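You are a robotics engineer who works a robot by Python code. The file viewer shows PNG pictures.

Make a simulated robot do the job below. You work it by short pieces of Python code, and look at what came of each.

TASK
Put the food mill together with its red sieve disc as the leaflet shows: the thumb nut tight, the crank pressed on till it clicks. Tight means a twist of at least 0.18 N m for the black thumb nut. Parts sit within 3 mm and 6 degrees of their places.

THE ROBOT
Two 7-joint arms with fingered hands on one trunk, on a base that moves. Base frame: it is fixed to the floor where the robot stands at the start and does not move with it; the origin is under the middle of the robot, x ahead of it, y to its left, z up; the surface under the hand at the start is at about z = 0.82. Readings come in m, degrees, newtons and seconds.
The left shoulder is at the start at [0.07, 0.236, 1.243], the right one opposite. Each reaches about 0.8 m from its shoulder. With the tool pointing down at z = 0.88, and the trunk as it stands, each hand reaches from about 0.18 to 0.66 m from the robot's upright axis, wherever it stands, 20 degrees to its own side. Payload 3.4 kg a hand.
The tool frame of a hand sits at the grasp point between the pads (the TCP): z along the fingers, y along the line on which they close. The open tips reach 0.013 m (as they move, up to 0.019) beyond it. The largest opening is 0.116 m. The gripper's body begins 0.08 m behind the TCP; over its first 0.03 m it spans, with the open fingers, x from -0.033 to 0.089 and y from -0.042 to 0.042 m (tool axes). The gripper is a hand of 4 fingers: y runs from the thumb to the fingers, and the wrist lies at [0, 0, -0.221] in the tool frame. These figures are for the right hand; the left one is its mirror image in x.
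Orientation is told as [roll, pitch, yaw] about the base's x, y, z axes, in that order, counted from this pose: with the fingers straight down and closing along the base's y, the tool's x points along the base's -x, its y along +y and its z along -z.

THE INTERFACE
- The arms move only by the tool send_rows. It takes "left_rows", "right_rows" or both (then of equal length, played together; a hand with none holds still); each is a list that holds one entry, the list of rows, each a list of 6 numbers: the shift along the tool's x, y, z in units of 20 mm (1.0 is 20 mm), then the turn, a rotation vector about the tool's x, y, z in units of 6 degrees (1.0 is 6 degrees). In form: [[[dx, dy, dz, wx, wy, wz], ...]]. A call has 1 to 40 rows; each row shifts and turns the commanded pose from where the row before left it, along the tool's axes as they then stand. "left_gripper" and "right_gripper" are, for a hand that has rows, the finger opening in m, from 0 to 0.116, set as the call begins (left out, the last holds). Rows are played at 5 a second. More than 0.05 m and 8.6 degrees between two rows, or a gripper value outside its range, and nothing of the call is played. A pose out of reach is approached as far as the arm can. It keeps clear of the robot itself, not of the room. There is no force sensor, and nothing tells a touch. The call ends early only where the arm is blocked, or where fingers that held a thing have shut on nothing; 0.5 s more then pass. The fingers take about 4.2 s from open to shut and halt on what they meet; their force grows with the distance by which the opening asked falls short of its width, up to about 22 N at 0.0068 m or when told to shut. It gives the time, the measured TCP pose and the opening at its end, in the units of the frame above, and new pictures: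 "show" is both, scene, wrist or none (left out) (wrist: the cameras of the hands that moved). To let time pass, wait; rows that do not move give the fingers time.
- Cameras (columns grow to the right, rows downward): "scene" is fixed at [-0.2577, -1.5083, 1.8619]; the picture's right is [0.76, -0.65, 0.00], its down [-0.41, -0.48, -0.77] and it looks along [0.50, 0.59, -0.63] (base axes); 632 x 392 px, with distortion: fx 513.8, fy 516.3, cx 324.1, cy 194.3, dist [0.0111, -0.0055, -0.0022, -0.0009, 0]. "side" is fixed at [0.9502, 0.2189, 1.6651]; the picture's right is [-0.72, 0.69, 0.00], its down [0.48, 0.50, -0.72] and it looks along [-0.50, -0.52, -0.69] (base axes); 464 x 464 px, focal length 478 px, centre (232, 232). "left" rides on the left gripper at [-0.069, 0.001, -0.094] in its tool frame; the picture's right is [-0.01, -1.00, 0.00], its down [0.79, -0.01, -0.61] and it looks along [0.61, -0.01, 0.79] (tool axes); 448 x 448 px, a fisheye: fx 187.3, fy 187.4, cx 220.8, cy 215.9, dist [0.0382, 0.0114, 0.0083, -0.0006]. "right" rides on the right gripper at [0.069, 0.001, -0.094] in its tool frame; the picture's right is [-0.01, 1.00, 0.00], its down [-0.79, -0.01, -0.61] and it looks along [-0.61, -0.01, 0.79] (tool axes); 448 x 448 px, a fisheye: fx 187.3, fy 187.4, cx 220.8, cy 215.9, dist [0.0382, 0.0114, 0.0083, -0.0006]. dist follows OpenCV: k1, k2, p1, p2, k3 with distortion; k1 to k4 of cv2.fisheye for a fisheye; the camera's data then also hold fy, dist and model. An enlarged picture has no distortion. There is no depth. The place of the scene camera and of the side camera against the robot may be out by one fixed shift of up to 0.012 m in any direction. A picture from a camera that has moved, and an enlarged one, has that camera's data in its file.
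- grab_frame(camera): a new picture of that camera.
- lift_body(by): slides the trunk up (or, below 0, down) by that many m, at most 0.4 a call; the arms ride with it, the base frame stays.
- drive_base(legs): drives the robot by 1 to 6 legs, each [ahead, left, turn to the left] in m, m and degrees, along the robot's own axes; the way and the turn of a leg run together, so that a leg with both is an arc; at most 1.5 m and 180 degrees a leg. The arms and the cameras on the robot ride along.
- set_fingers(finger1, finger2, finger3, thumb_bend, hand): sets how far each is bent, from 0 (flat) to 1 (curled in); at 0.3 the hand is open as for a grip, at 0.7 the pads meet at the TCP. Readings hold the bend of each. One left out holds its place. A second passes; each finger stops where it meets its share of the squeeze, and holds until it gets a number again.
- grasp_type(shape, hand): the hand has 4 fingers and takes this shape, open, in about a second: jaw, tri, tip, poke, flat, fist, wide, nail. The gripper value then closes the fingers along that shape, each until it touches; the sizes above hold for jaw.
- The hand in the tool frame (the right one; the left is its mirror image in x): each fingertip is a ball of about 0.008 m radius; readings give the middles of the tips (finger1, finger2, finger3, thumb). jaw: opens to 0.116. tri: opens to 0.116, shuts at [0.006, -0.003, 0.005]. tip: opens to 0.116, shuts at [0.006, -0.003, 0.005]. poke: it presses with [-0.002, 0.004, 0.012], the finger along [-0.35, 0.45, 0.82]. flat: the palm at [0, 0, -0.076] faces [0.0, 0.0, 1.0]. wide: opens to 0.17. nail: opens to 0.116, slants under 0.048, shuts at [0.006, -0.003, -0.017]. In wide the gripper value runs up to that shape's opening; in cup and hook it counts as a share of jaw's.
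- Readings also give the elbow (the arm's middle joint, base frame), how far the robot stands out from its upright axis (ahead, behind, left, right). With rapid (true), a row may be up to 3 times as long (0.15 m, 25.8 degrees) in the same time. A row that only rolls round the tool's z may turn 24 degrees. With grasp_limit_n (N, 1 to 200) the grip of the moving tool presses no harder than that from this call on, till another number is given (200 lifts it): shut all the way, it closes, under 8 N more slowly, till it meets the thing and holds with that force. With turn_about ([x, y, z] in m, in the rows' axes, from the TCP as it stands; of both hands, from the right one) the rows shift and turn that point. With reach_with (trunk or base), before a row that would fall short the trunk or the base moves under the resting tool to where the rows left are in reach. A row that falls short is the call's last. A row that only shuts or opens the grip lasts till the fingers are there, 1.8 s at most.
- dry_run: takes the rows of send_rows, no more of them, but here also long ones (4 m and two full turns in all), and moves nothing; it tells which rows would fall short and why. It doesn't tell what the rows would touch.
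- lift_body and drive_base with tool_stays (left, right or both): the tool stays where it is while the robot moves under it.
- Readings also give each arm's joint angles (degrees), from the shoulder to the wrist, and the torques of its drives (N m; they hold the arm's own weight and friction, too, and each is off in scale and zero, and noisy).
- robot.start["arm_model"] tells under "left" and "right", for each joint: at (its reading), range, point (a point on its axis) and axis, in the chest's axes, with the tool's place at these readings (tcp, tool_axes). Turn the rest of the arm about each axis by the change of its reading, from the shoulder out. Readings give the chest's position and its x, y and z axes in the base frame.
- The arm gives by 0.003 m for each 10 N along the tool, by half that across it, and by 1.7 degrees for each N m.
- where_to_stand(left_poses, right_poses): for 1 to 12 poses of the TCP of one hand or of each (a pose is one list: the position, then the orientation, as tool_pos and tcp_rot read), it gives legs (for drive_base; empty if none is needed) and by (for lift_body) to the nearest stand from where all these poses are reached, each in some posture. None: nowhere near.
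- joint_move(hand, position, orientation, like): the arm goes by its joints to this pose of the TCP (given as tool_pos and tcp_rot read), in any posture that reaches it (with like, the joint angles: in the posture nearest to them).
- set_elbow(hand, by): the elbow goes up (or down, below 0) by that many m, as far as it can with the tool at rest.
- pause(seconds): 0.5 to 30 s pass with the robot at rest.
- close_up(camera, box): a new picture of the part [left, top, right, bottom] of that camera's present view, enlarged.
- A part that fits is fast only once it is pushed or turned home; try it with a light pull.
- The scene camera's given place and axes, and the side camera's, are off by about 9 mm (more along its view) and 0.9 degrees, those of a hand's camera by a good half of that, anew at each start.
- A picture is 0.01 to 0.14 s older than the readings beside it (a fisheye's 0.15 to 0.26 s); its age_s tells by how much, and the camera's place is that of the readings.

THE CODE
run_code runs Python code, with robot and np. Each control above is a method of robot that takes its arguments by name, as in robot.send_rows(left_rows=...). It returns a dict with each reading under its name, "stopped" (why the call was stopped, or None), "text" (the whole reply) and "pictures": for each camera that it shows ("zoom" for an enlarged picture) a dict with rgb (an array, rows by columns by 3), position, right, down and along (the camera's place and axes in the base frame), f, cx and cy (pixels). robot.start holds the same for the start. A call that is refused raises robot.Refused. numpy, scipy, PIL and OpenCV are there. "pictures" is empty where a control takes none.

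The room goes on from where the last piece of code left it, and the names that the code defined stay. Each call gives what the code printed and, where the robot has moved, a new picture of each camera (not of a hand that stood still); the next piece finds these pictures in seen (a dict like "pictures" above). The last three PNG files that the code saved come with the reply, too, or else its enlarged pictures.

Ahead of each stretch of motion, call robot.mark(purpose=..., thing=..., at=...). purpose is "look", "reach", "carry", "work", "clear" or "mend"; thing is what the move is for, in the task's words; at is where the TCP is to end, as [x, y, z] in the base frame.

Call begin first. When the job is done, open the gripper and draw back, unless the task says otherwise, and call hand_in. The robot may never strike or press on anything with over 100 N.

Request:
begin()

```text
The code runs in /workdir/runs/start0.
t: 0.0
left_tool_pos: [0.4717, -0.0534, 1.163]
left_tcp_rot: [0.3, 0.0, 0.1]
left_opening: 0.1161
left_shape: jaw
left_bend: [0.3, 0.3, 0.3, 0.3]
left_fingertips: [[-0.0192, 0.0659, 0.0048], [0.0187, 0.0672, 0.0046], [0.0196, -0.0667, 0.0043], [-0.0194, -0.066, 0.0049]]
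left_joint angles: [99.6, 0.1, -75.5, 67.4, -86.6, 106.9, -20.9]
left_joint torques: [11.66, 1.45, 5.73, -0.65, -0.07, 0.14, 0.13]
left_elbow: [0.3406, 0.2114, 1.2961]
right_tool_pos: [0.3494, -0.4537, 1.2346]
right_tcp_rot: [0.1, 0.1, 0.0]
right_opening: 0.1158
right_shape: jaw
right_bend: [0.3, 0.3, 0.3, 0.3]
right_fingertips: [[0.0189, 0.0664, 0.0054], [-0.0193, 0.066, 0.0054], [-0.0196, -0.0663, 0.0047], [0.0196, -0.0659, 0.0049]]
right_joint angles: [14.9, 105.2, 13.2, 101.0, 111.5, -113.9, -74.7]
right_joint torques: [4.56, 9.46, 4.68, -1.86, 0.04, -0.03, -0.07]
right_elbow: [0.0776, -0.4996, 1.3271]
trunk travel left (down, up): [-0.75, 0.19]
robot x, y, heading: [-0.0, -0.0002, 0.0]
stands out: [0.568, 0.263, 0.292, 0.566]
chest position: [0.0035, -0.0037, 1.2436]
chest axes: [[1.0, 0.0, -0.0024], [0.0, 1.0, 0.0019], [0.0024, -0.0019, 1.0]]
at 0 s; pictures: scene, right, left, side
```

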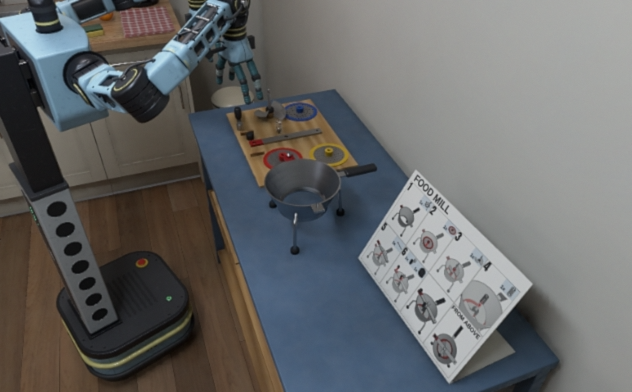

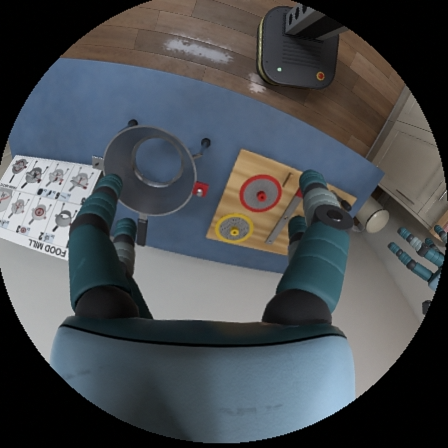

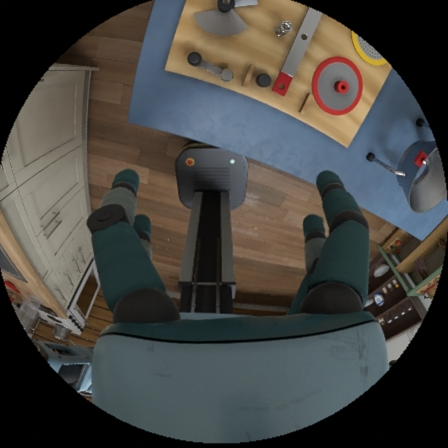

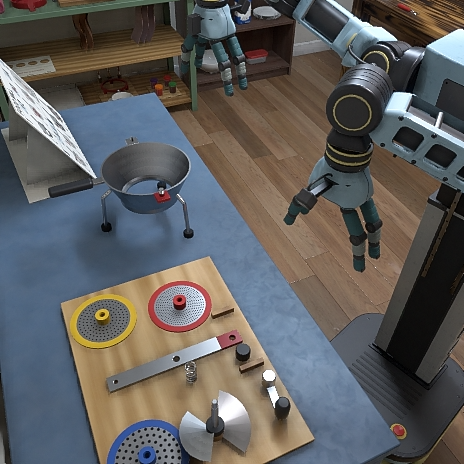

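```python
from PIL import Image
import cv2, json
print(robot.start.keys())
print({k:(v if k not in('pictures','text') else None) for k,v in robot.start.items()})
def save(p,name):
    Image.fromarray(p['rgb']).save(name)
def zoom(cam,box,name):
    r=robot.close_up(camera=cam,box=box)
    p=r['pictures']['zoom']; save(p,name); return p
p=zoom('scene',[350,160,540,392],'leaf.png')
print({k:v for k,v in p.items() if k!='rgb'}, p['rgb'].shape)
p=zoom('scene',[365,165,465,265],'leaf1.png')
p=zoom('scene',[420,230,530,340],'leaf2.png')
```

```text
dict_keys(['stopped', 'text', 't', 'left_tool_pos', 'left_tcp_rot', 'left_opening', 'left_shape', 'left_bend', 'left_fingertips', 'left_joint angles', 'left_joint torques', 'left_elbow', 'right_tool_pos', 'right_tcp_rot', 'right_opening', 'right_shape', 'right_bend', 'right_fingertips', 'right_joint angles', 'right_joint torques', 'right_elbow', 'trunk travel left (down, up)', 'robot x, y, heading', 'stands out', 'chest position', 'chest axes', 'pictures', 'arm_model'])
{'stopped': None, 'text': None, 't': 0.0, 'left_tool_pos': [0.4717, -0.0534, 1.163], 'left_tcp_rot': [0.3, 0.0, 0.1], 'left_opening': 0.1161, 'left_shape': 'jaw', 'left_bend': [0.3, 0.3, 0.3, 0.3], 'left_fingertips': [[-0.0192, 0.0659, 0.0048], [0.0187, 0.0672, 0.0046], [0.0196, -0.0667, 0.0043], [-0.0194, -0.066, 0.0049]], 'left_joint angles': [99.6, 0.1, -75.5, 67.4, -86.6, 106.9, -20.9], 'left_joint torques': [11.66, 1.45, 5.73, -0.65, -0.07, 0.14, 0.13], 'left_elbow': [0.3406, 0.2114, 1.2961], 'right_tool_pos': [0.3494, -0.4537, 1.2346], 'right_tcp_rot': [0.1, 0.1, 0.0], 'right_opening': 0.1158, 'right_shape': 'jaw', 'right_bend': [0.3, 0.3, 0.3, 0.3], 'right_fingertips': [[0.0189, 0.0664, 0.0054], [-0.0193, 0.066, 0.0054], [-0.0196, -0.0663, 0.0047], [0.0196, -0.0659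, 0.0049]], 'right_joint angles': [14.9, 105.2, 13.2, 101.0, 111.5, -113.9, -74.7], 'right_joint torques': [4.56, 9.46, 4.68, -1.86, 0.04, -0.03, -0.07], 'right_elbow': [0.0776, -0.4996, 1.3271], 'trunk travel left (down, up)': [-0.75, 0.19], 'robot x, y, heading': [-0.0, -0.0002, 0.0], 'stands out': [0.568, 0.263, 0.292, 0.566], 'chest position': [0.0035, -0.0037, 1.2436], 'chest axes': [[1.0, 0.0, -0.0024], [0.0, 1.0, 0.0019], [0.0024, -0.0019, 1.0]], 'pictures': None, 'arm_model': {'left': {'at': [99.57, 0.07, -75.53, 67.39, -86.55, 106.87, -20.92], 'range': [[-66.0, 170.0], [-23.0, 147.0], [-147.0, 147.0], [2.0, 144.0], [-164.0, 164.0], [-115.0, 115.0], [-172.0, 172.0]], 'point': [[0.0671, 0.1715, -0.0001], [0.0671, 0.2384, -0.0002], [0.1479, 0.2385, 0.0136], [0.3355, 0.2111, 0.0531], [0.3951, 0.1351, 0.0833], [0.4656, -0.0492, 0.144], [0.4658, -0.0493, 0.089]], 'axis': [[0.0, -1.0, 0.0019], [-0.1687, 0.0018, 0.9857], [-0.9857, -0.0016, -0.1687], [0.1636, -0.2516, -0.9539], [-0.3412, 0.8928, -0.294], [0.9338, 0.3578, 0.0028], [-0.004, 0.0028, 1.0]], 'slides': [False, False, False, False, False, False, False], 'tcp': [0.4664, -0.0498, -0.0774], 'tool_axes': [[-1.0, -0.0007, -0.004], [-0.0007, 1.0, -0.0028], [0.004, -0.0028, -1.0]]}, 'right': {'at': [14.94, 105.19, 13.17, 100.97, 111.55, -113.95, -74.68], 'range': [[-66.0, 170.0], [-23.0, 147.0], [-147.0, 147.0], [2.0, 144.0], [-164.0, 164.0], [-115.0, 115.0], [-172.0, 172.0]], 'point': [[0.067, -0.1669, 0.0006], [0.067, -0.2338, 0.0007], [0.0615, -0.3129, 0.0216], [0.0737, -0.4959, 0.0837], [0.1621, -0.4991, 0.1331], [0.3436, -0.449, 0.2174], [0.3439, -0.4491, 0.1624]], 'axis': [[0.0, -1.0, 0.0019], [-0.9656, -0.0005, -0.2601], [-0.0682, -0.9646, 0.2548], [-0.4644, 0.2567, 0.8476], [0.8798, 0.2429, 0.4085], [0.2646, -0.9644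, 0.0037], [0.0037, -0.0028, -1.0]], 'slides': [False, False, False, False, False, False, False], 'tcp': [0.3445, -0.4496, -0.004], 'tool_axes': [[-1.0, -0.0004, -0.0037], [-0.0004, 1.0, -0.0028], [0.0037, -0.0028, -1.0]]}}}
{'position': array([-0.2577, -1.5083,  1.8619]), 'right': array([ 0.7627, -0.6468,  0.    ]), 'down': array([-0.4093, -0.4826, -0.7743]), 'along': array([ 0.5008,  0.5905, -0.6328]), 'f': 866.0, 'cx': 112.1, 'cy': 57.4, 'age_s': 0.109} (389, 632, 3)
at 0 s; pictures: leaf.png, leaf1.png, leaf2.png
```

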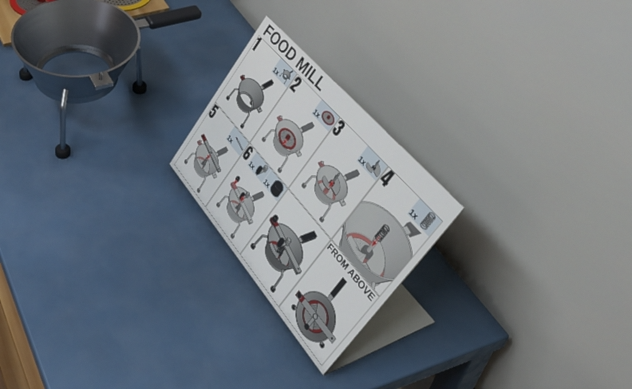

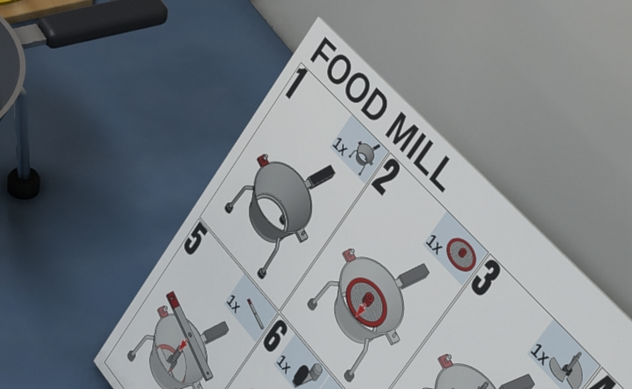

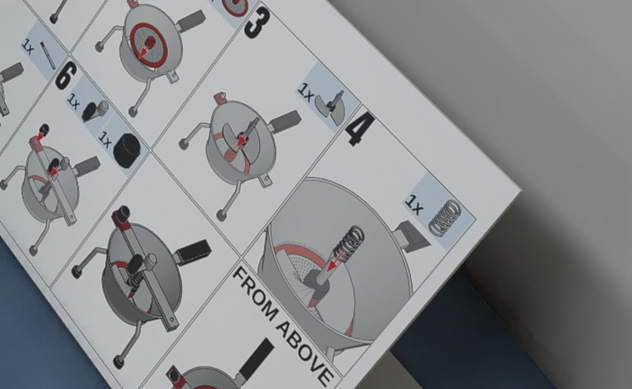

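```python
def ray(p,u,v):
    if p.get('model')=='fisheye' or (p.get('dist') is not None and len(p['dist'])==4):
        K=np.array([[p['f'],0,p['cx']],[0,p.get('fy',p['f']),p['cy']],[0,0,1]])
        xy=cv2.fisheye.undistortPoints(np.array([[[u,v]]],float),K,np.array(p['dist'],float))[0,0]
    elif p.get('dist') is not None:
        K=np.array([[p['f'],0,p['cx']],[0,p.get('fy',p['f']),p['cy']],[0,0,1]])
        xy=cv2.undistortPoints(np.array([[[u,v]]],float),K,np.array(p['dist'],float))[0,0]
    else:
        xy=np.array([(u-p['cx'])/p['f'],(v-p['cy'])/p['f']])
    d=xy[0]*np.array(p['right'])+xy[1]*np.array(p['down'])+np.array(p['along'])
    return np.array(p['position']),d/np.linalg.norm(d)
def proj(p,X):
    X=np.atleast_2d(X)-np.array(p['position'])
    c=np.stack([X@np.array(p['right']),X@np.array(p['down']),X@np.array(p['along'])],1)
    if p.get('dist') is not None and len(p['dist'])==4:
        r=np.hypot(c[:,0],c[:,1]); th=np.arctan2(r,c[:,2]); k=p['dist']
        td=th*(1+k[0]*th**2+k[1]*th**4+k[2]*th**6+k[3]*th**8)
        s=td/np.maximum(r,1e-12)
        return np.stack([p['f']*c[:,0]*s+p['cx'],p.get('fy',p['f'])*c[:,1]*s+p['cy']],1)
    if p.get('dist') is not None:
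        K=np.array([[p['f'],0,p['cx']],[0,p.get('fy',p['f']),p['cy']],[0,0,1]])
        return cv2.projectPoints(c,np.zeros(3),np.zeros(3),K,np.array(p['dist'],float))[0][:,0]
    return np.stack([p['f']*c[:,0]/c[:,2]+p['cx'],p['f']*c[:,1]/c[:,2]+p['cy']],1)
def onz(p,u,v,z):
    o,d=ray(p,u,v); return o+d*(z-o[2])/d[2]
def tri(obs):
    A=np.zeros((3,3));b=np.zeros(3);rs=[]
    for p,u,v in obs:
        o,d=ray(p,u,v);M=np.eye(3)-np.outer(d,d);A+=M;b+=M@o;rs.append((o,M))
    X=np.linalg.solve(A,b)
    return X,[float(np.linalg.norm(M@(X-o))) for o,M in rs]
P0=robot.start['pictures']
for k in P0: print(k,{a:b for a,b in P0[k].items() if a!='rgb'})
pl=robot.close_up(camera='scene',box=[350,160,540,392])['pictures']['zoom']
corn=np.array([[267,16],[463,208],[324,374],[170,163]],np.float32)
W,H=2000,1300
Hm=cv2.getPerspectiveTransform(np.array([[0,0],[W,0],[W,H],[0,H]],np.float32),corn)
g=np.stack(np.meshgrid(np.arange(W),np.arange(H)),-1).reshape(-1,1,2).astype(np.float32)
uv=cv2.perspectiveTransform(g,Hm)[:,0]
D=((uv[:,0]-pl['cx'])/pl['f'])[:,None]*pl['right']+((uv[:,1]-pl['cy'])/pl['f'])[:,None]*pl['down']+pl['along']
out=np.zeros((H,W,3),np.uint8)
for y in range(165,380,52):
    for x in range(352,530,88):
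        q=robot.close_up(camera='scene',box=[x,y,x+97,min(y+60,392)])['pictures']['zoom']
        m=proj(q,D+pl['position']).reshape(H,W,2).astype(np.float32)
        im=cv2.remap(q['rgb'],m[...,0],m[...,1],cv2.INTER_CUBIC)
        ok=(m[...,0]>2)&(m[...,1]>2)&(m[...,0]<q['rgb'].shape[1]-3)&(m[...,1]<q['rgb'].shape[0]-3)
        out[ok]=im[ok]
Image.fromarray(out).save('leafrect.png')
Image.fromarray(out[650:,:1000]).resize((1500,975)).save('leafrect56.png')
Image.fromarray(out[650:,1000:]).resize((1500,975)).save('leafrect78.png')
```

```text
scene {'position': array([-0.2577, -1.5083,  1.8619]), 'right': array([ 0.7627, -0.6468,  0.    ]), 'down': array([-0.4093, -0.4826, -0.7743]), 'along': array([ 0.5008,  0.5905, -0.6328]), 'f': 513.8, 'cx': 324.1, 'cy': 194.3, 'fy': 516.3, 'dist': array([ 0.0111, -0.0055, -0.0022, -0.0009,  0.    ]), 'model': 'radial', 'age_s': 0.109}
right {'position': array([ 0.2814, -0.4544,  1.3302]), 'right': array([0.0083, 1.    , 0.0024]), 'down': array([ 0.7956, -0.0079,  0.6058]), 'along': array([ 0.6058, -0.0031, -0.7956]), 'f': 187.3, 'cx': 220.8, 'cy': 215.9, 'fy': 187.4, 'dist': array([ 0.0382,  0.0114,  0.0083, -0.0006]), 'model': 'fisheye', 'age_s': 0.205}
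left {'position': array([ 0.5419, -0.0534,  1.2568]), 'right': array([ 9.2e-03, -1.0e+00, -6.0e-04]), 'down': array([-0.7937, -0.0076,  0.6082]), 'along': array([-0.6082, -0.0051, -0.7938]), 'f': 187.3, 'cx': 220.8, 'cy': 215.9, 'fy': 187.4, 'dist': array([ 0.0382,  0.0114,  0.0083, -0.0006]), 'model': 'fisheye', 'age_s': 0.26}
side {'position': array([0.9502, 0.2189, 1.6651]), 'right': array([-0.7246,  0.6891,  0.    ]), 'down': array([ 0.4777,  0.5023, -0.7208]), 'along': array([-0.4967, -0.5223, -0.6932]), 'f': 478.2, 'cx': 232.0, 'cy': 232.0, 'age_s': 0.121}
at 0 s; pictures: leafrect.png, leafrect56.png, leafrect78.png
```

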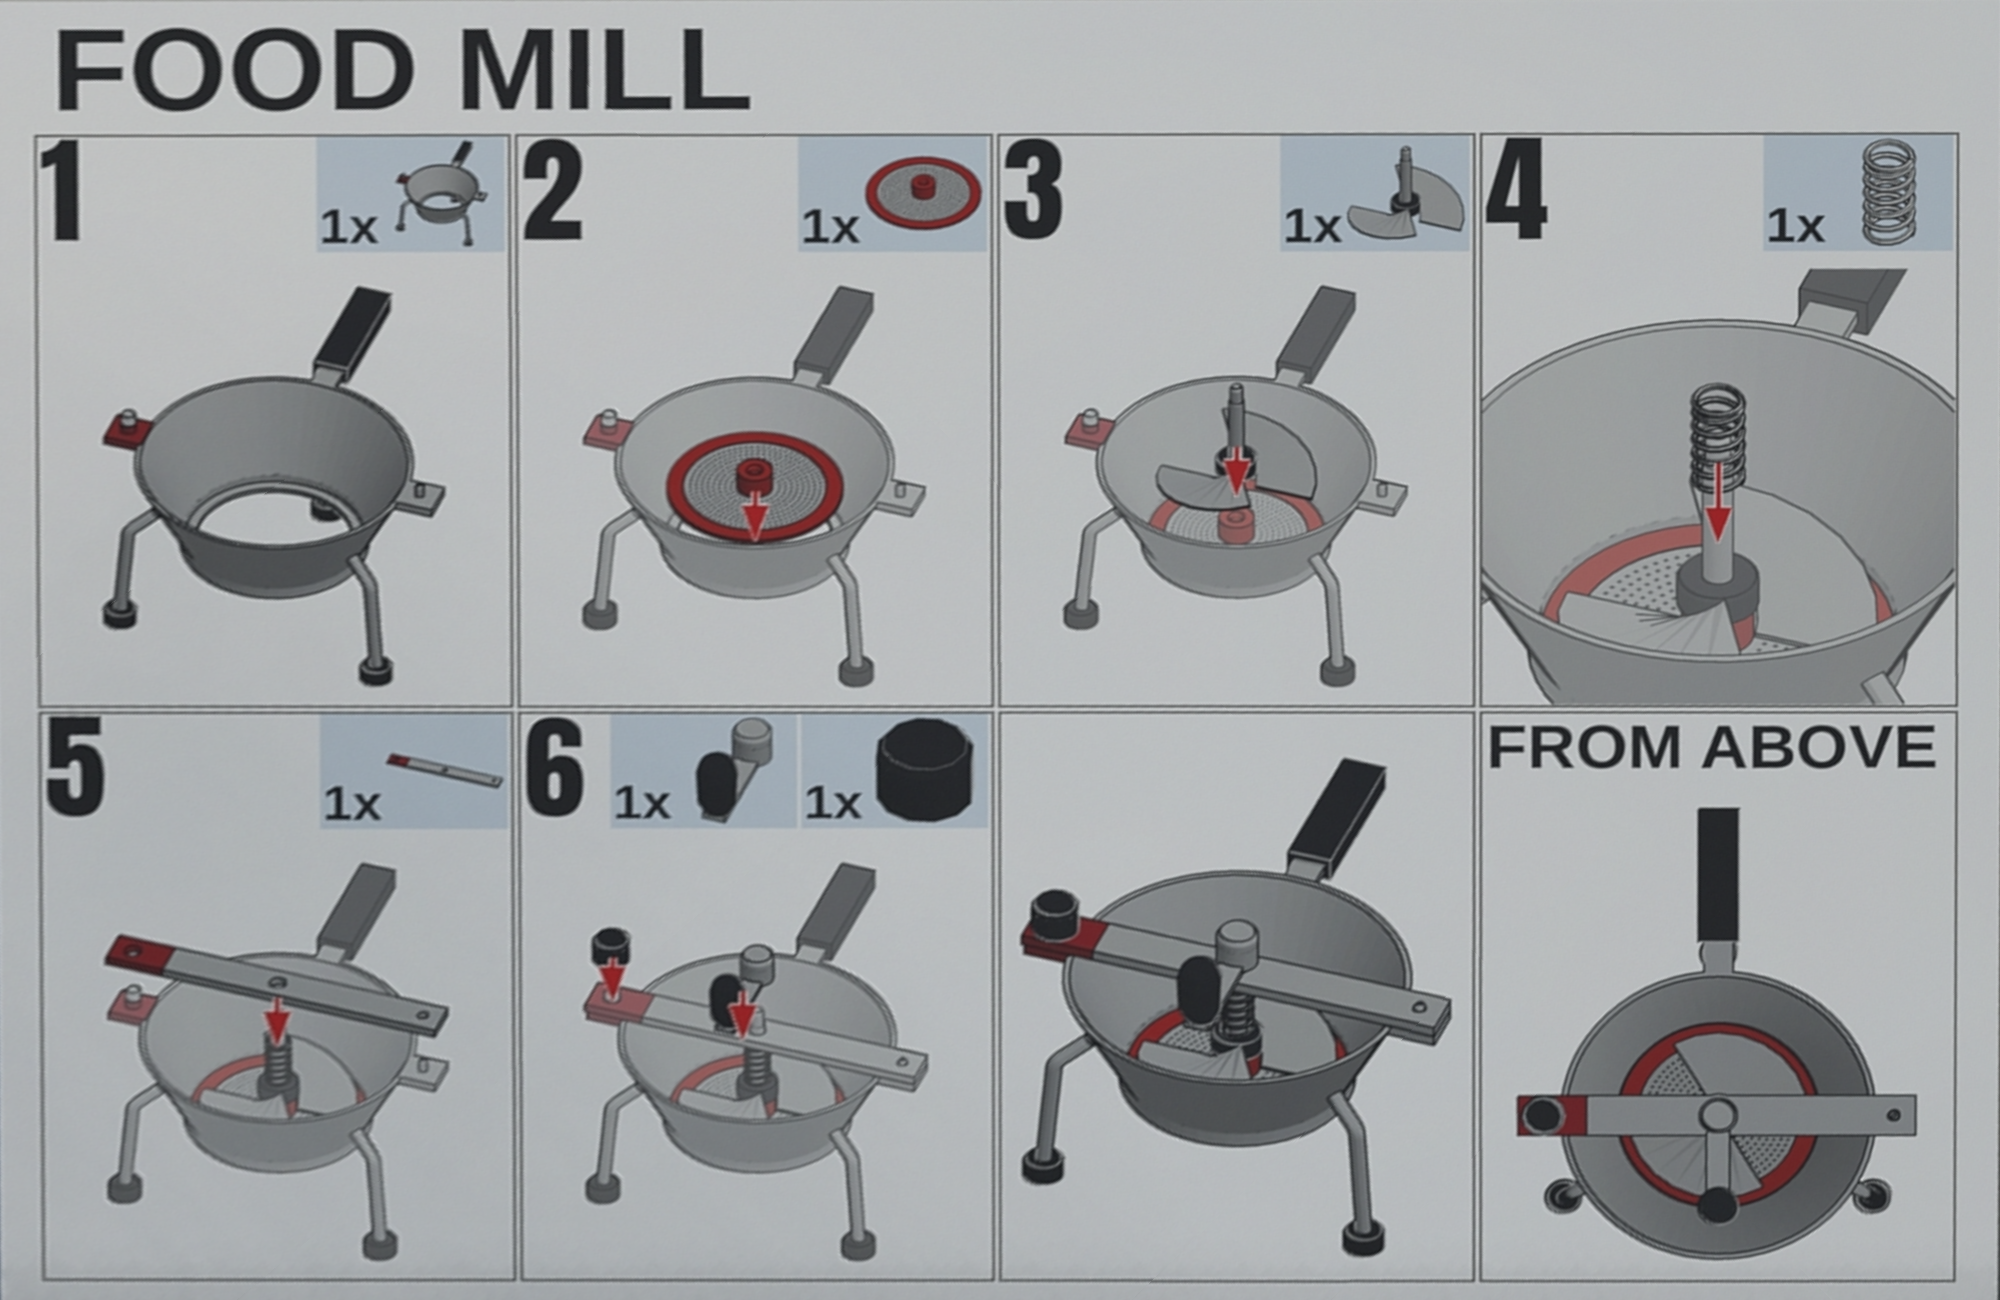

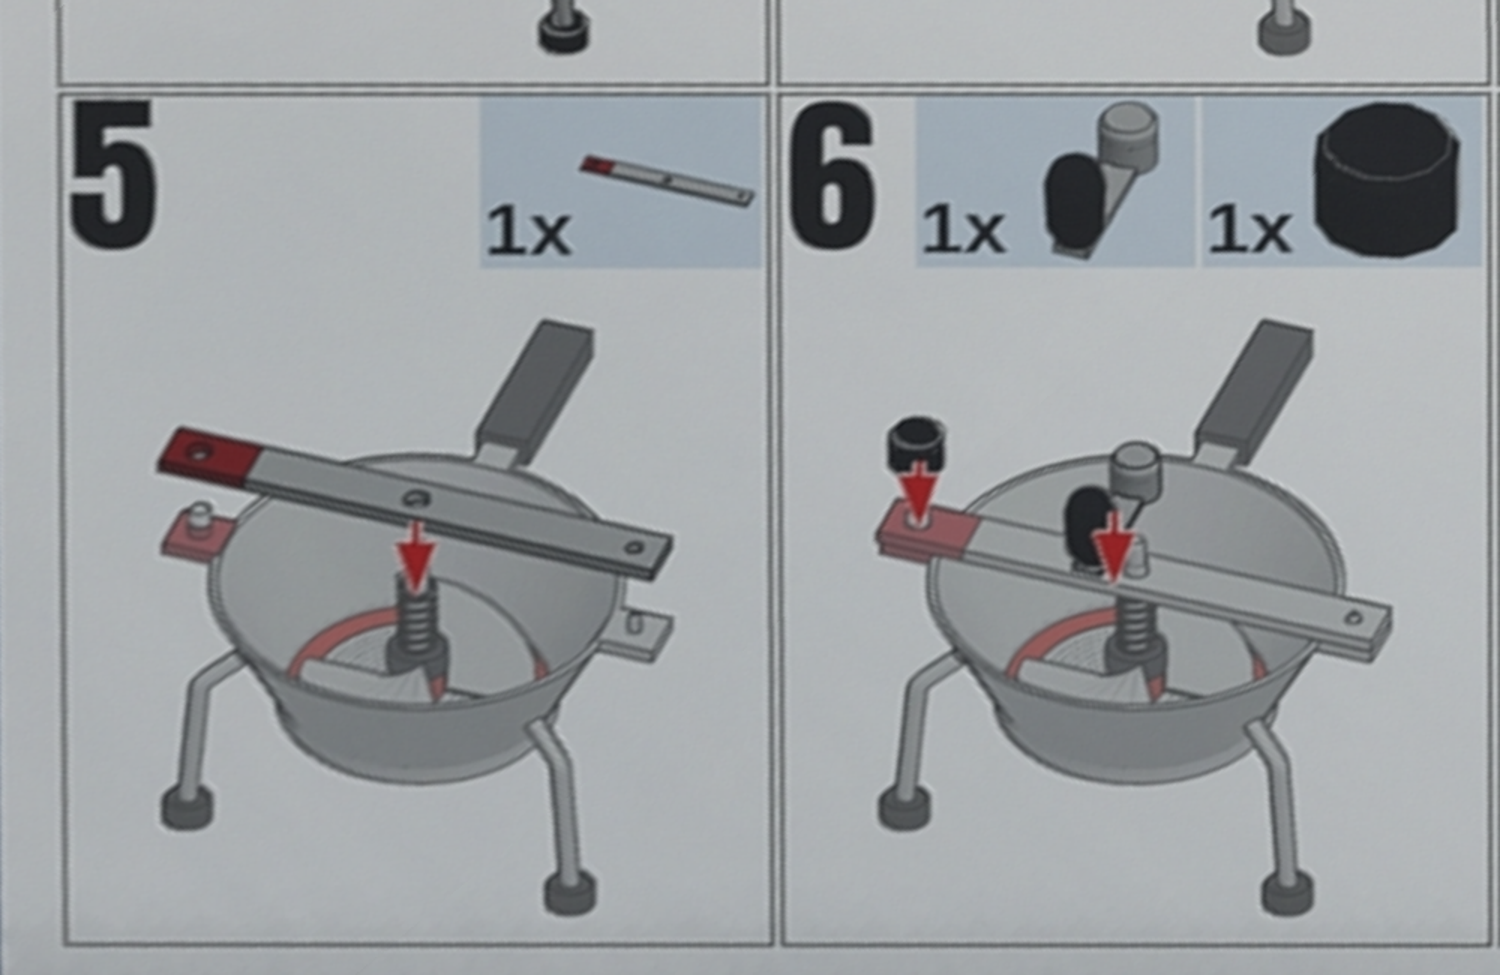

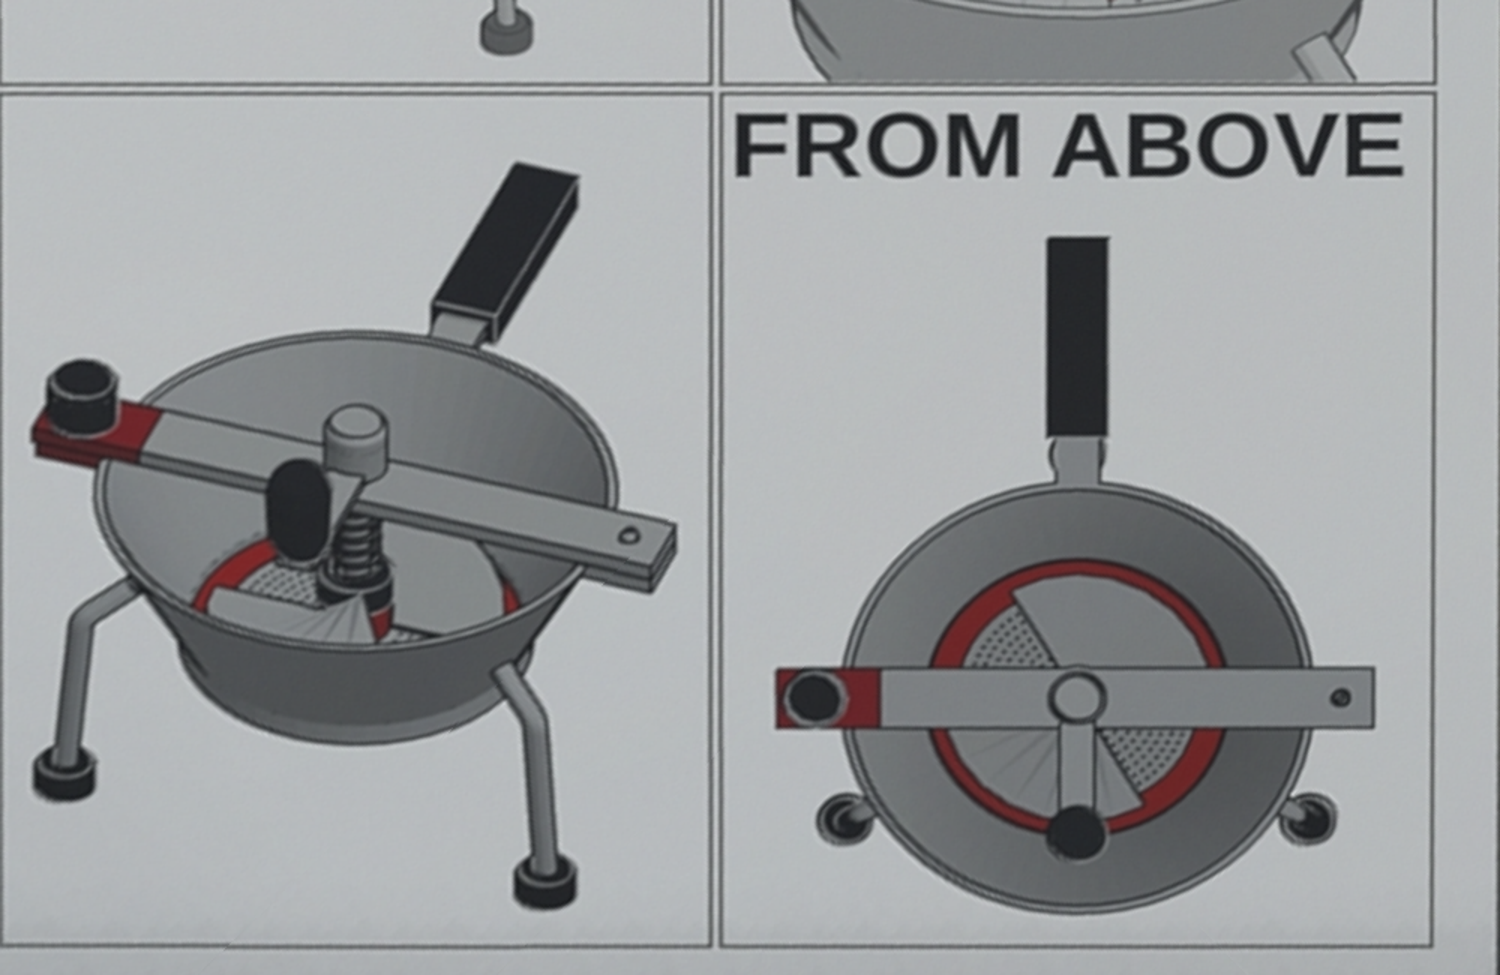

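```python
def mosaic(cam,box,scale=6,name=None):
    # virtual pinhole with the camera's axes (fixed cameras only)
    base=robot.grab_frame(camera=cam)['pictures']; base=base[list(base)[0]]
    h,w=base['rgb'].shape[:2]
    x0,y0,x1,y1=box
    V=dict(position=base['position'],right=base['right'],down=base['down'],along=base['along'],f=base['f']*scale,cx=(base['cx']-x0)*scale,cy=(base['cy']-y0)*scale)
    W,H=int((x1-x0)*scale),int((y1-y0)*scale)
    u,v=np.meshgrid(np.arange(W),np.arange(H))
    D=((u.ravel()-V['cx'])/V['f'])[:,None]*V['right']+((v.ravel()-V['cy'])/V['f'])[:,None]*V['down']+V['along']
    out=np.zeros((H,W,3),np.uint8)
    tw,th=w/6,h/6
    for y in np.arange(y0-3,y1,th-6):
        for x in np.arange(x0-3,x1,tw-6):
            xx=min(max(x,0),w-tw); yy=min(max(y,0),h-th)
            q=robot.close_up(camera=cam,box=[float(xx),float(yy),float(xx+tw),float(yy+th)])['pictures']['zoom']
            m=proj(q,D+V['position']).reshape(H,W,2).astype(np.float32)
            im=cv2.remap(q['rgb'],m[...,0],m[...,1],cv2.INTER_CUBIC)
            ok=(m[...,0]>2)&(m[...,1]>2)&(m[...,0]<q['rgb'].shape[1]-3)&(m[...,1]<q['rgb'].shape[0]-3)
            out[ok]=im[ok]
    V['rgb']=out
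    if name: save(V,name)
    return V
S_parts=mosaic('side',[50,250,325,464],6,'s_parts.png')
S_bowl=mosaic('side',[40,125,210,245],8,'s_bowl.png')
C_all=mosaic('scene',[215,80,385,260],7,'c_all.png')
```

```text
at 0 s; pictures: s_parts.png, s_bowl.png, c_all.png
```

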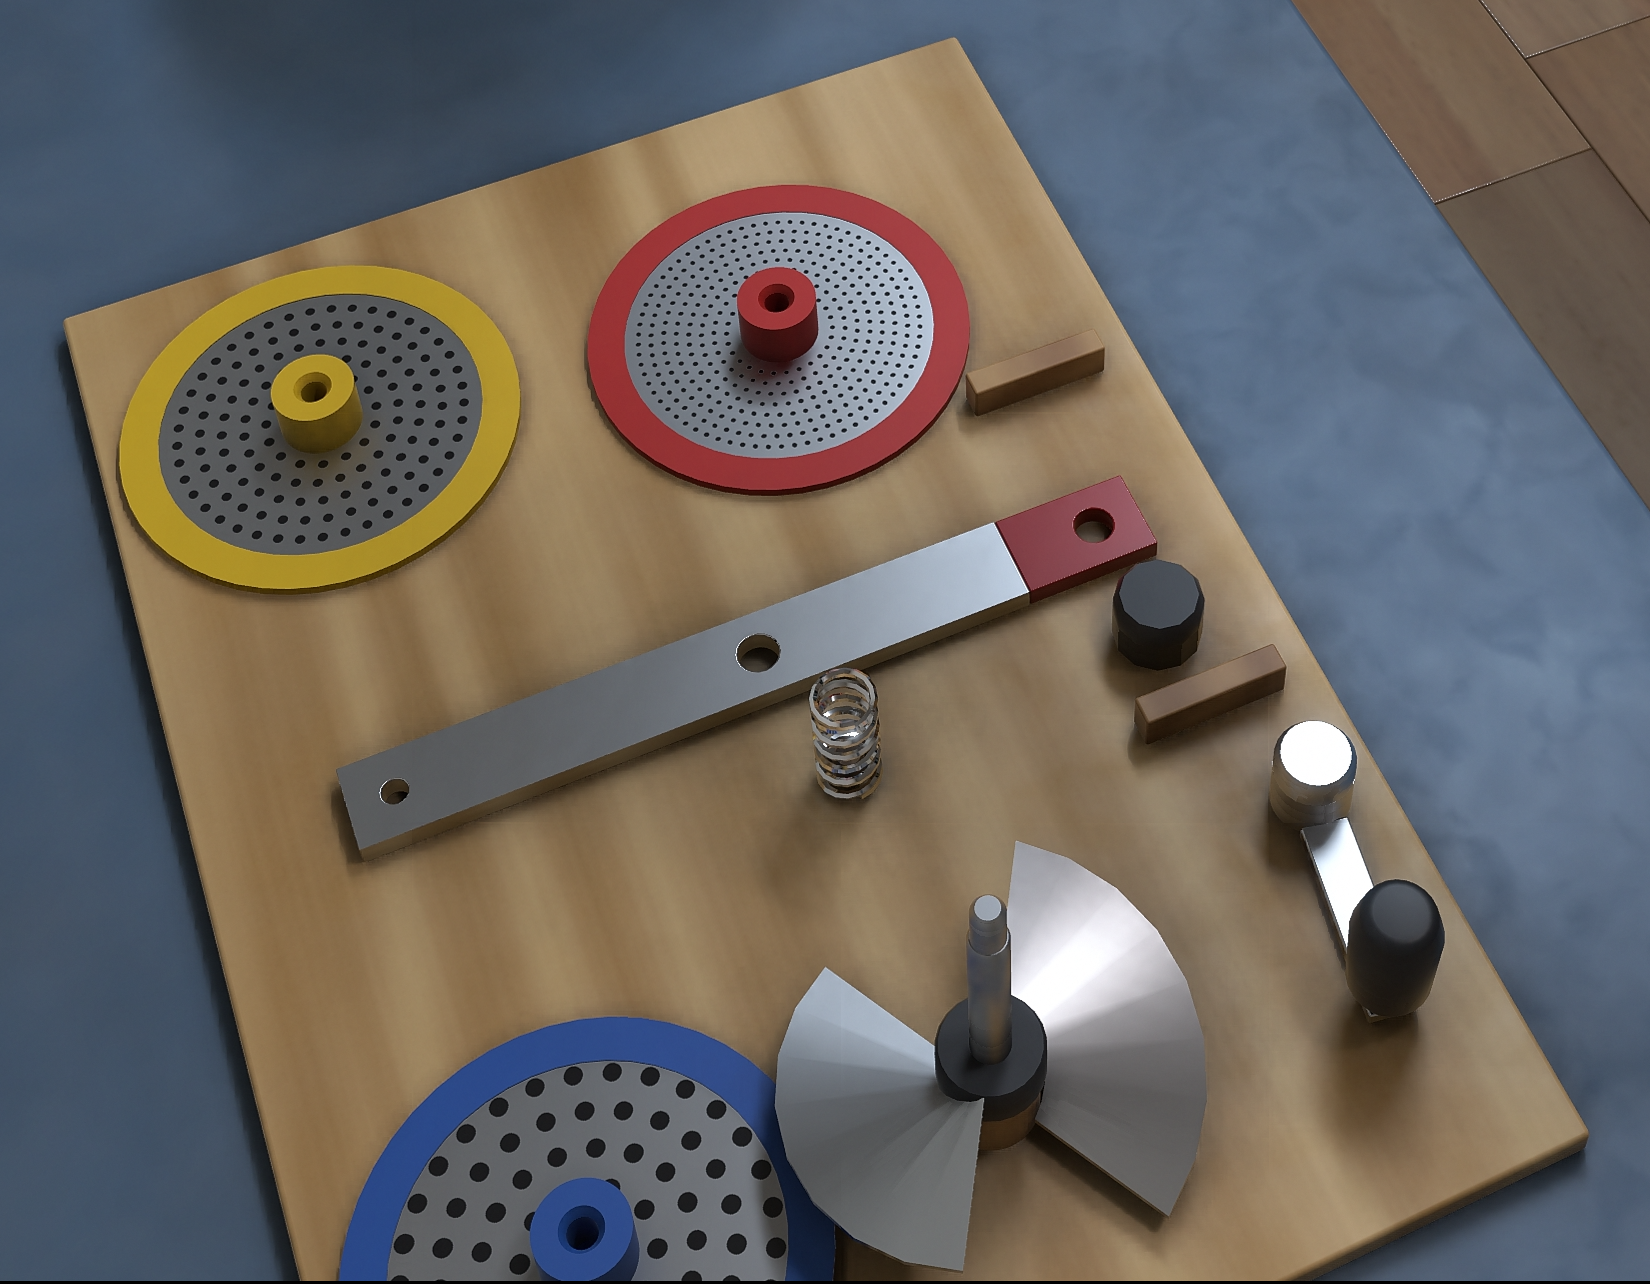

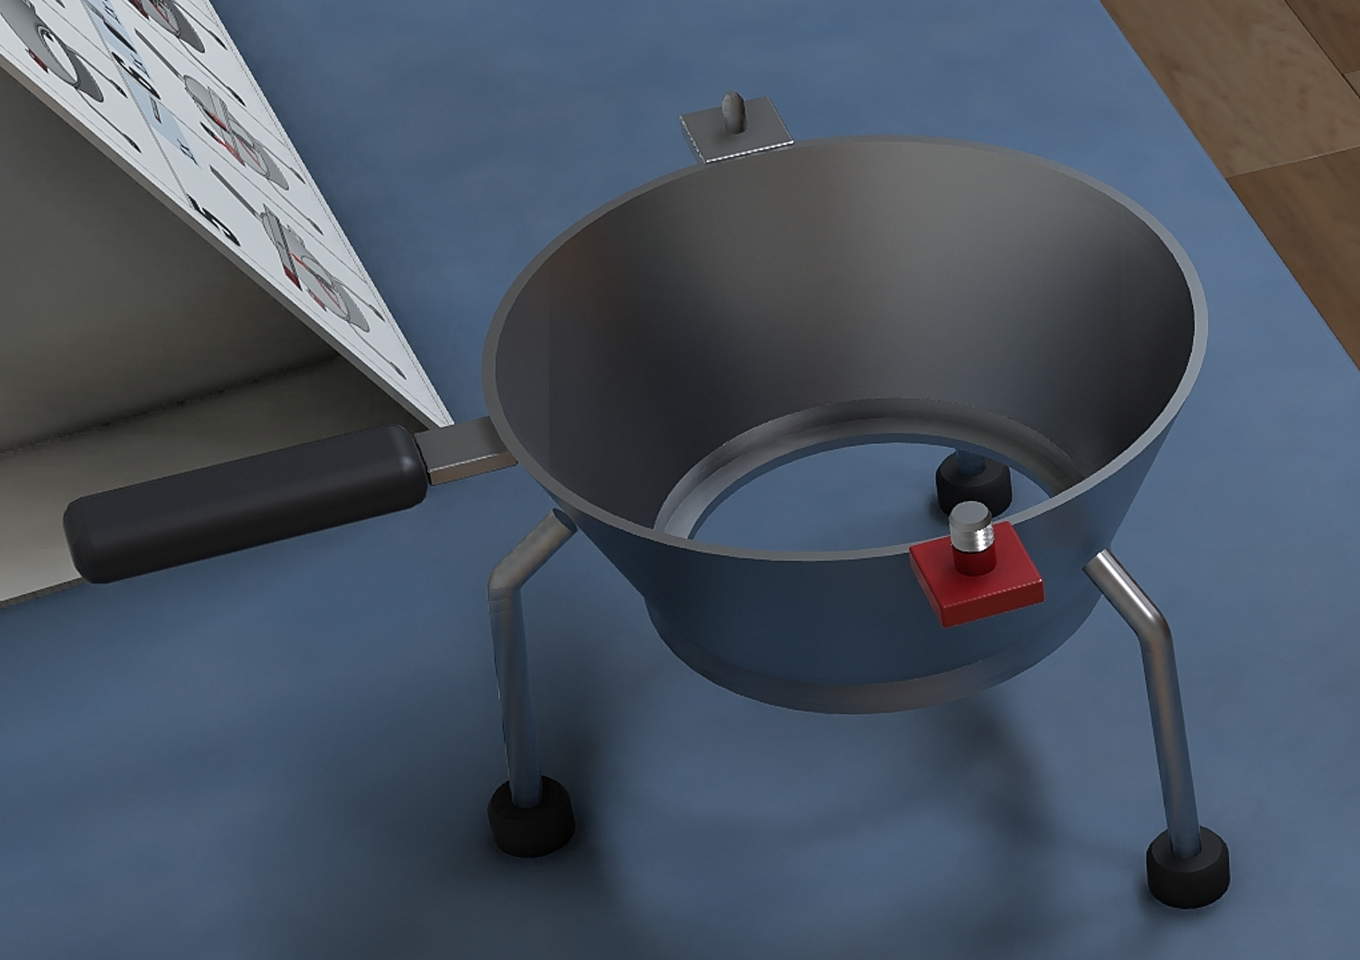

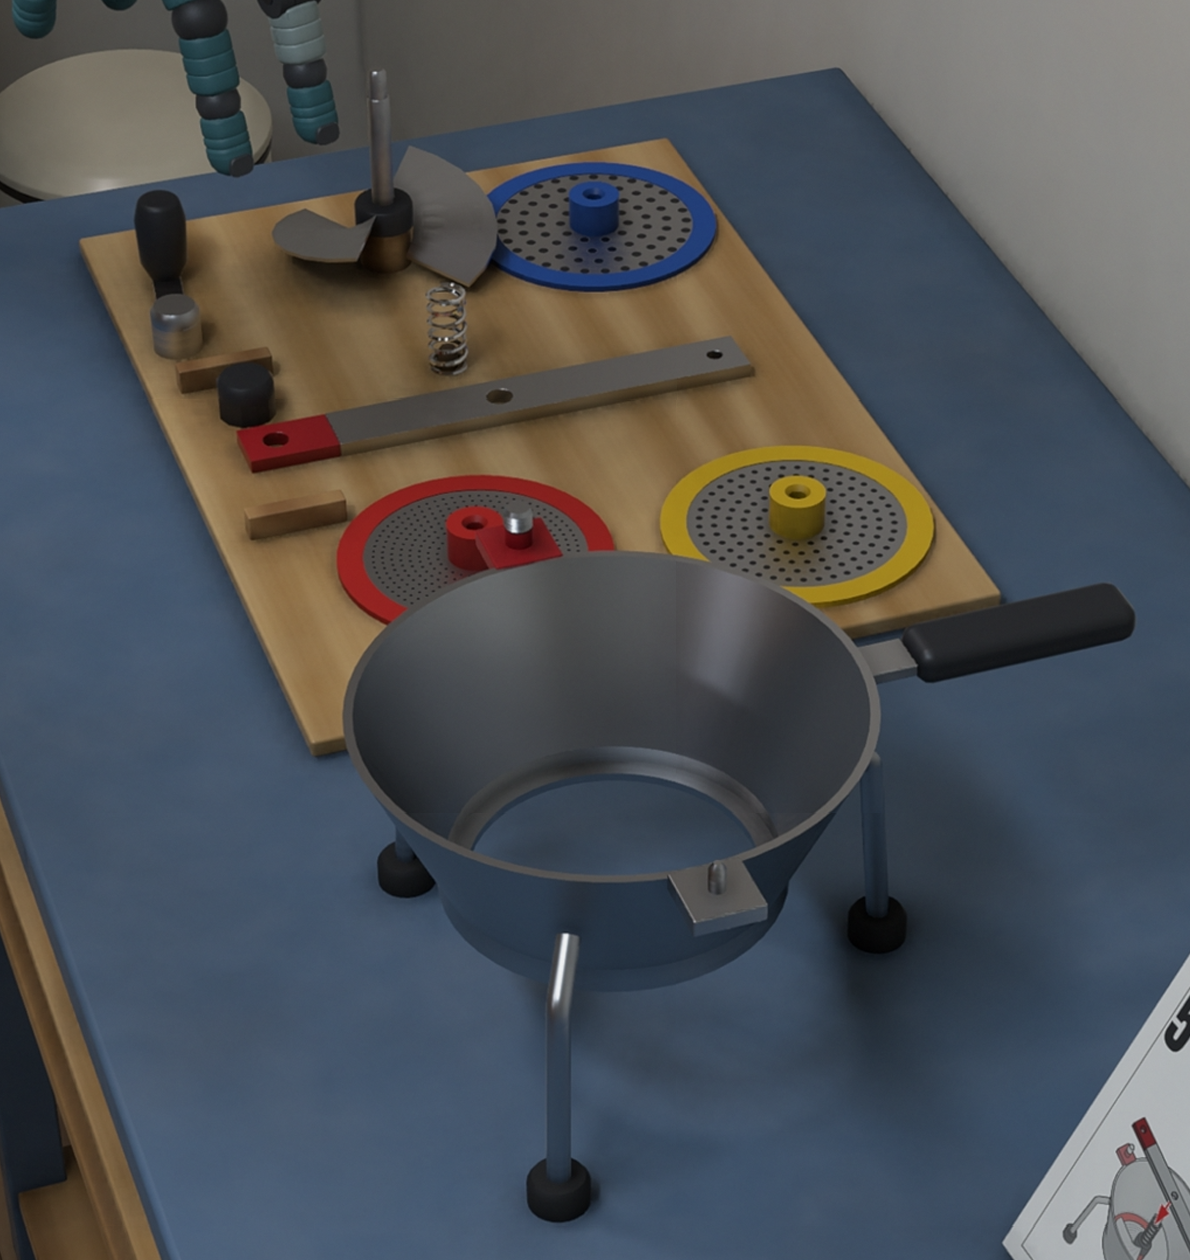

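```python
r=robot.close_up(camera='right',box=[90,110,220,240]); print(r['text']); q=r['pictures']['zoom']; print({k:v for k,v in q.items() if k!='rgb'},q['rgb'].shape)
def fmosaic(cam,center,half_deg,size=1200,name=None,zoomf=6,up=None,base=None):
    # virtual pinhole looking at world point 'center' from a camera, filled from close-ups
    if base is None:
        base=robot.grab_frame(camera=cam)['pictures']; base=base[list(base)[0]]
    h,w=base['rgb'].shape[:2]
    al=np.array(center,float)-base['position']; al/=np.linalg.norm(al)
    dn=base['down'] if up is None else -np.array(up,float)
    rt=np.cross(dn,al); rt/=np.linalg.norm(rt); dn=np.cross(al,rt)
    if np.isscalar(size): size=(size,size)
    W,H=size
    V=dict(position=base['position'],right=rt,down=dn,along=al,f=W/2/np.tan(np.radians(half_deg)),cx=W/2,cy=H/2,cam=cam,base={k:v for k,v in base.items() if k!='rgb'})
    u,v=np.meshgrid(np.arange(W),np.arange(H))
    D=((u.ravel()-V['cx'])/V['f'])[:,None]*rt+((v.ravel()-V['cy'])/V['f'])[:,None]*dn+al
    mb=proj(base,(D+V['position']).reshape(H,W,3)[::10,::10].reshape(-1,3))
    x0,y0=np.maximum(mb.min(0),0); x1,y1=np.minimum(mb.max(0),[w,h])
    out=np.zeros((H,W,3),np.uint8); best=np.full((H,W),-1.0)
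    tw,th=w/zoomf,h/zoomf
    nx=max(1,int(np.ceil((x1-x0+4)/(tw*0.8)))); ny=max(1,int(np.ceil((y1-y0+4)/(th*0.8))))
    for j in range(ny):
        for i in range(nx):
            xc=x0+(i+.5)*(x1-x0)/nx; yc=y0+(j+.5)*(y1-y0)/ny
            xx=min(max(xc-tw/2,0),w-tw); yy=min(max(yc-th/2,0),h-th)
            try: q=robot.close_up(camera=cam,box=[float(xx),float(yy),float(xx+tw),float(yy+th)])['pictures']['zoom']
            except robot.Refused as e: continue
            m=proj(q,D+q['position']).reshape(H,W,2).astype(np.float32)
            im=cv2.remap(q['rgb'],m[...,0],m[...,1],cv2.INTER_CUBIC)
            qh,qw=q['rgb'].shape[:2]
            sc=np.minimum(np.minimum(m[...,0],qw-1-m[...,0]),np.minimum(m[...,1],qh-1-m[...,1]))
            sc[(D@q['along']).reshape(H,W)<=0]=-1
            ok=(sc>1)&(sc>best); out[ok]=im[ok]; best[ok]=sc[ok]
    V['rgb']=out
    if name: save(V,name)
    return V
print(tri([(S_parts,776,297),(C_all,475,523)]))
print(tri([(S_bowl,970,514),(C_all,518,517)]))
print(tri([(S_bowl,732,93),(C_all,717,863)]))
print(tri([(S_parts,987,908),(C_all,377,71)]))
```

```text
2.63 times; it has an f, cx and cy of its own
{'position': array([ 0.2814, -0.4544,  1.3302]), 'right': array([0.0083, 1.    , 0.0024]), 'down': array([ 0.7956, -0.0079,  0.6058]), 'along': array([ 0.6058, -0.0031, -0.7956]), 'f': 493.3, 'cx': 450.1, 'cy': 368.6, 'age_s': 0.205} (448, 448, 3)
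(array([ 0.58295311, -0.31511602,  0.85046273]), [0.011108003176164281, 0.011108003176164385])
(array([ 0.48084209, -0.4909659 ,  0.99296189]), [0.009133873934404669, 0.009133873934404874])
(array([ 0.40324408, -0.71649403,  0.99042723]), [0.009579742025109396, 0.009579742025109412])
(array([ 0.71458968, -0.05613519,  0.94656552]), [0.009055873372950345, 0.00905587337295032])
at 0 s; pictures: 054_zoom.png
```

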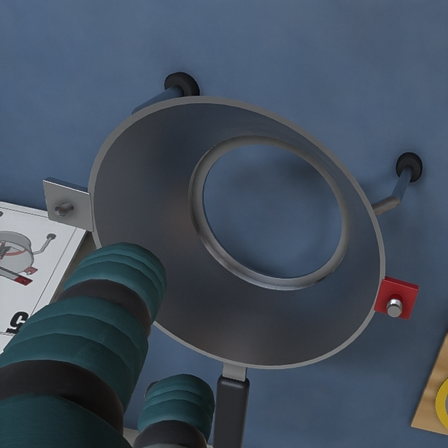

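```python
L0=fmosaic('left',[0.62,-0.18,0.83],36,(1500,1100),'l0.png',zoomf=5)
R0b=fmosaic('right',[0.44,-0.60,0.92],26,(1200,1100),'r0b.png',zoomf=5)
R0p=fmosaic('right',[0.58,-0.27,0.83],22,(1200,1100),'r0p.png',zoomf=5)
```

```text
at 0 s; pictures: l0.png, r0b.png, r0p.png
```

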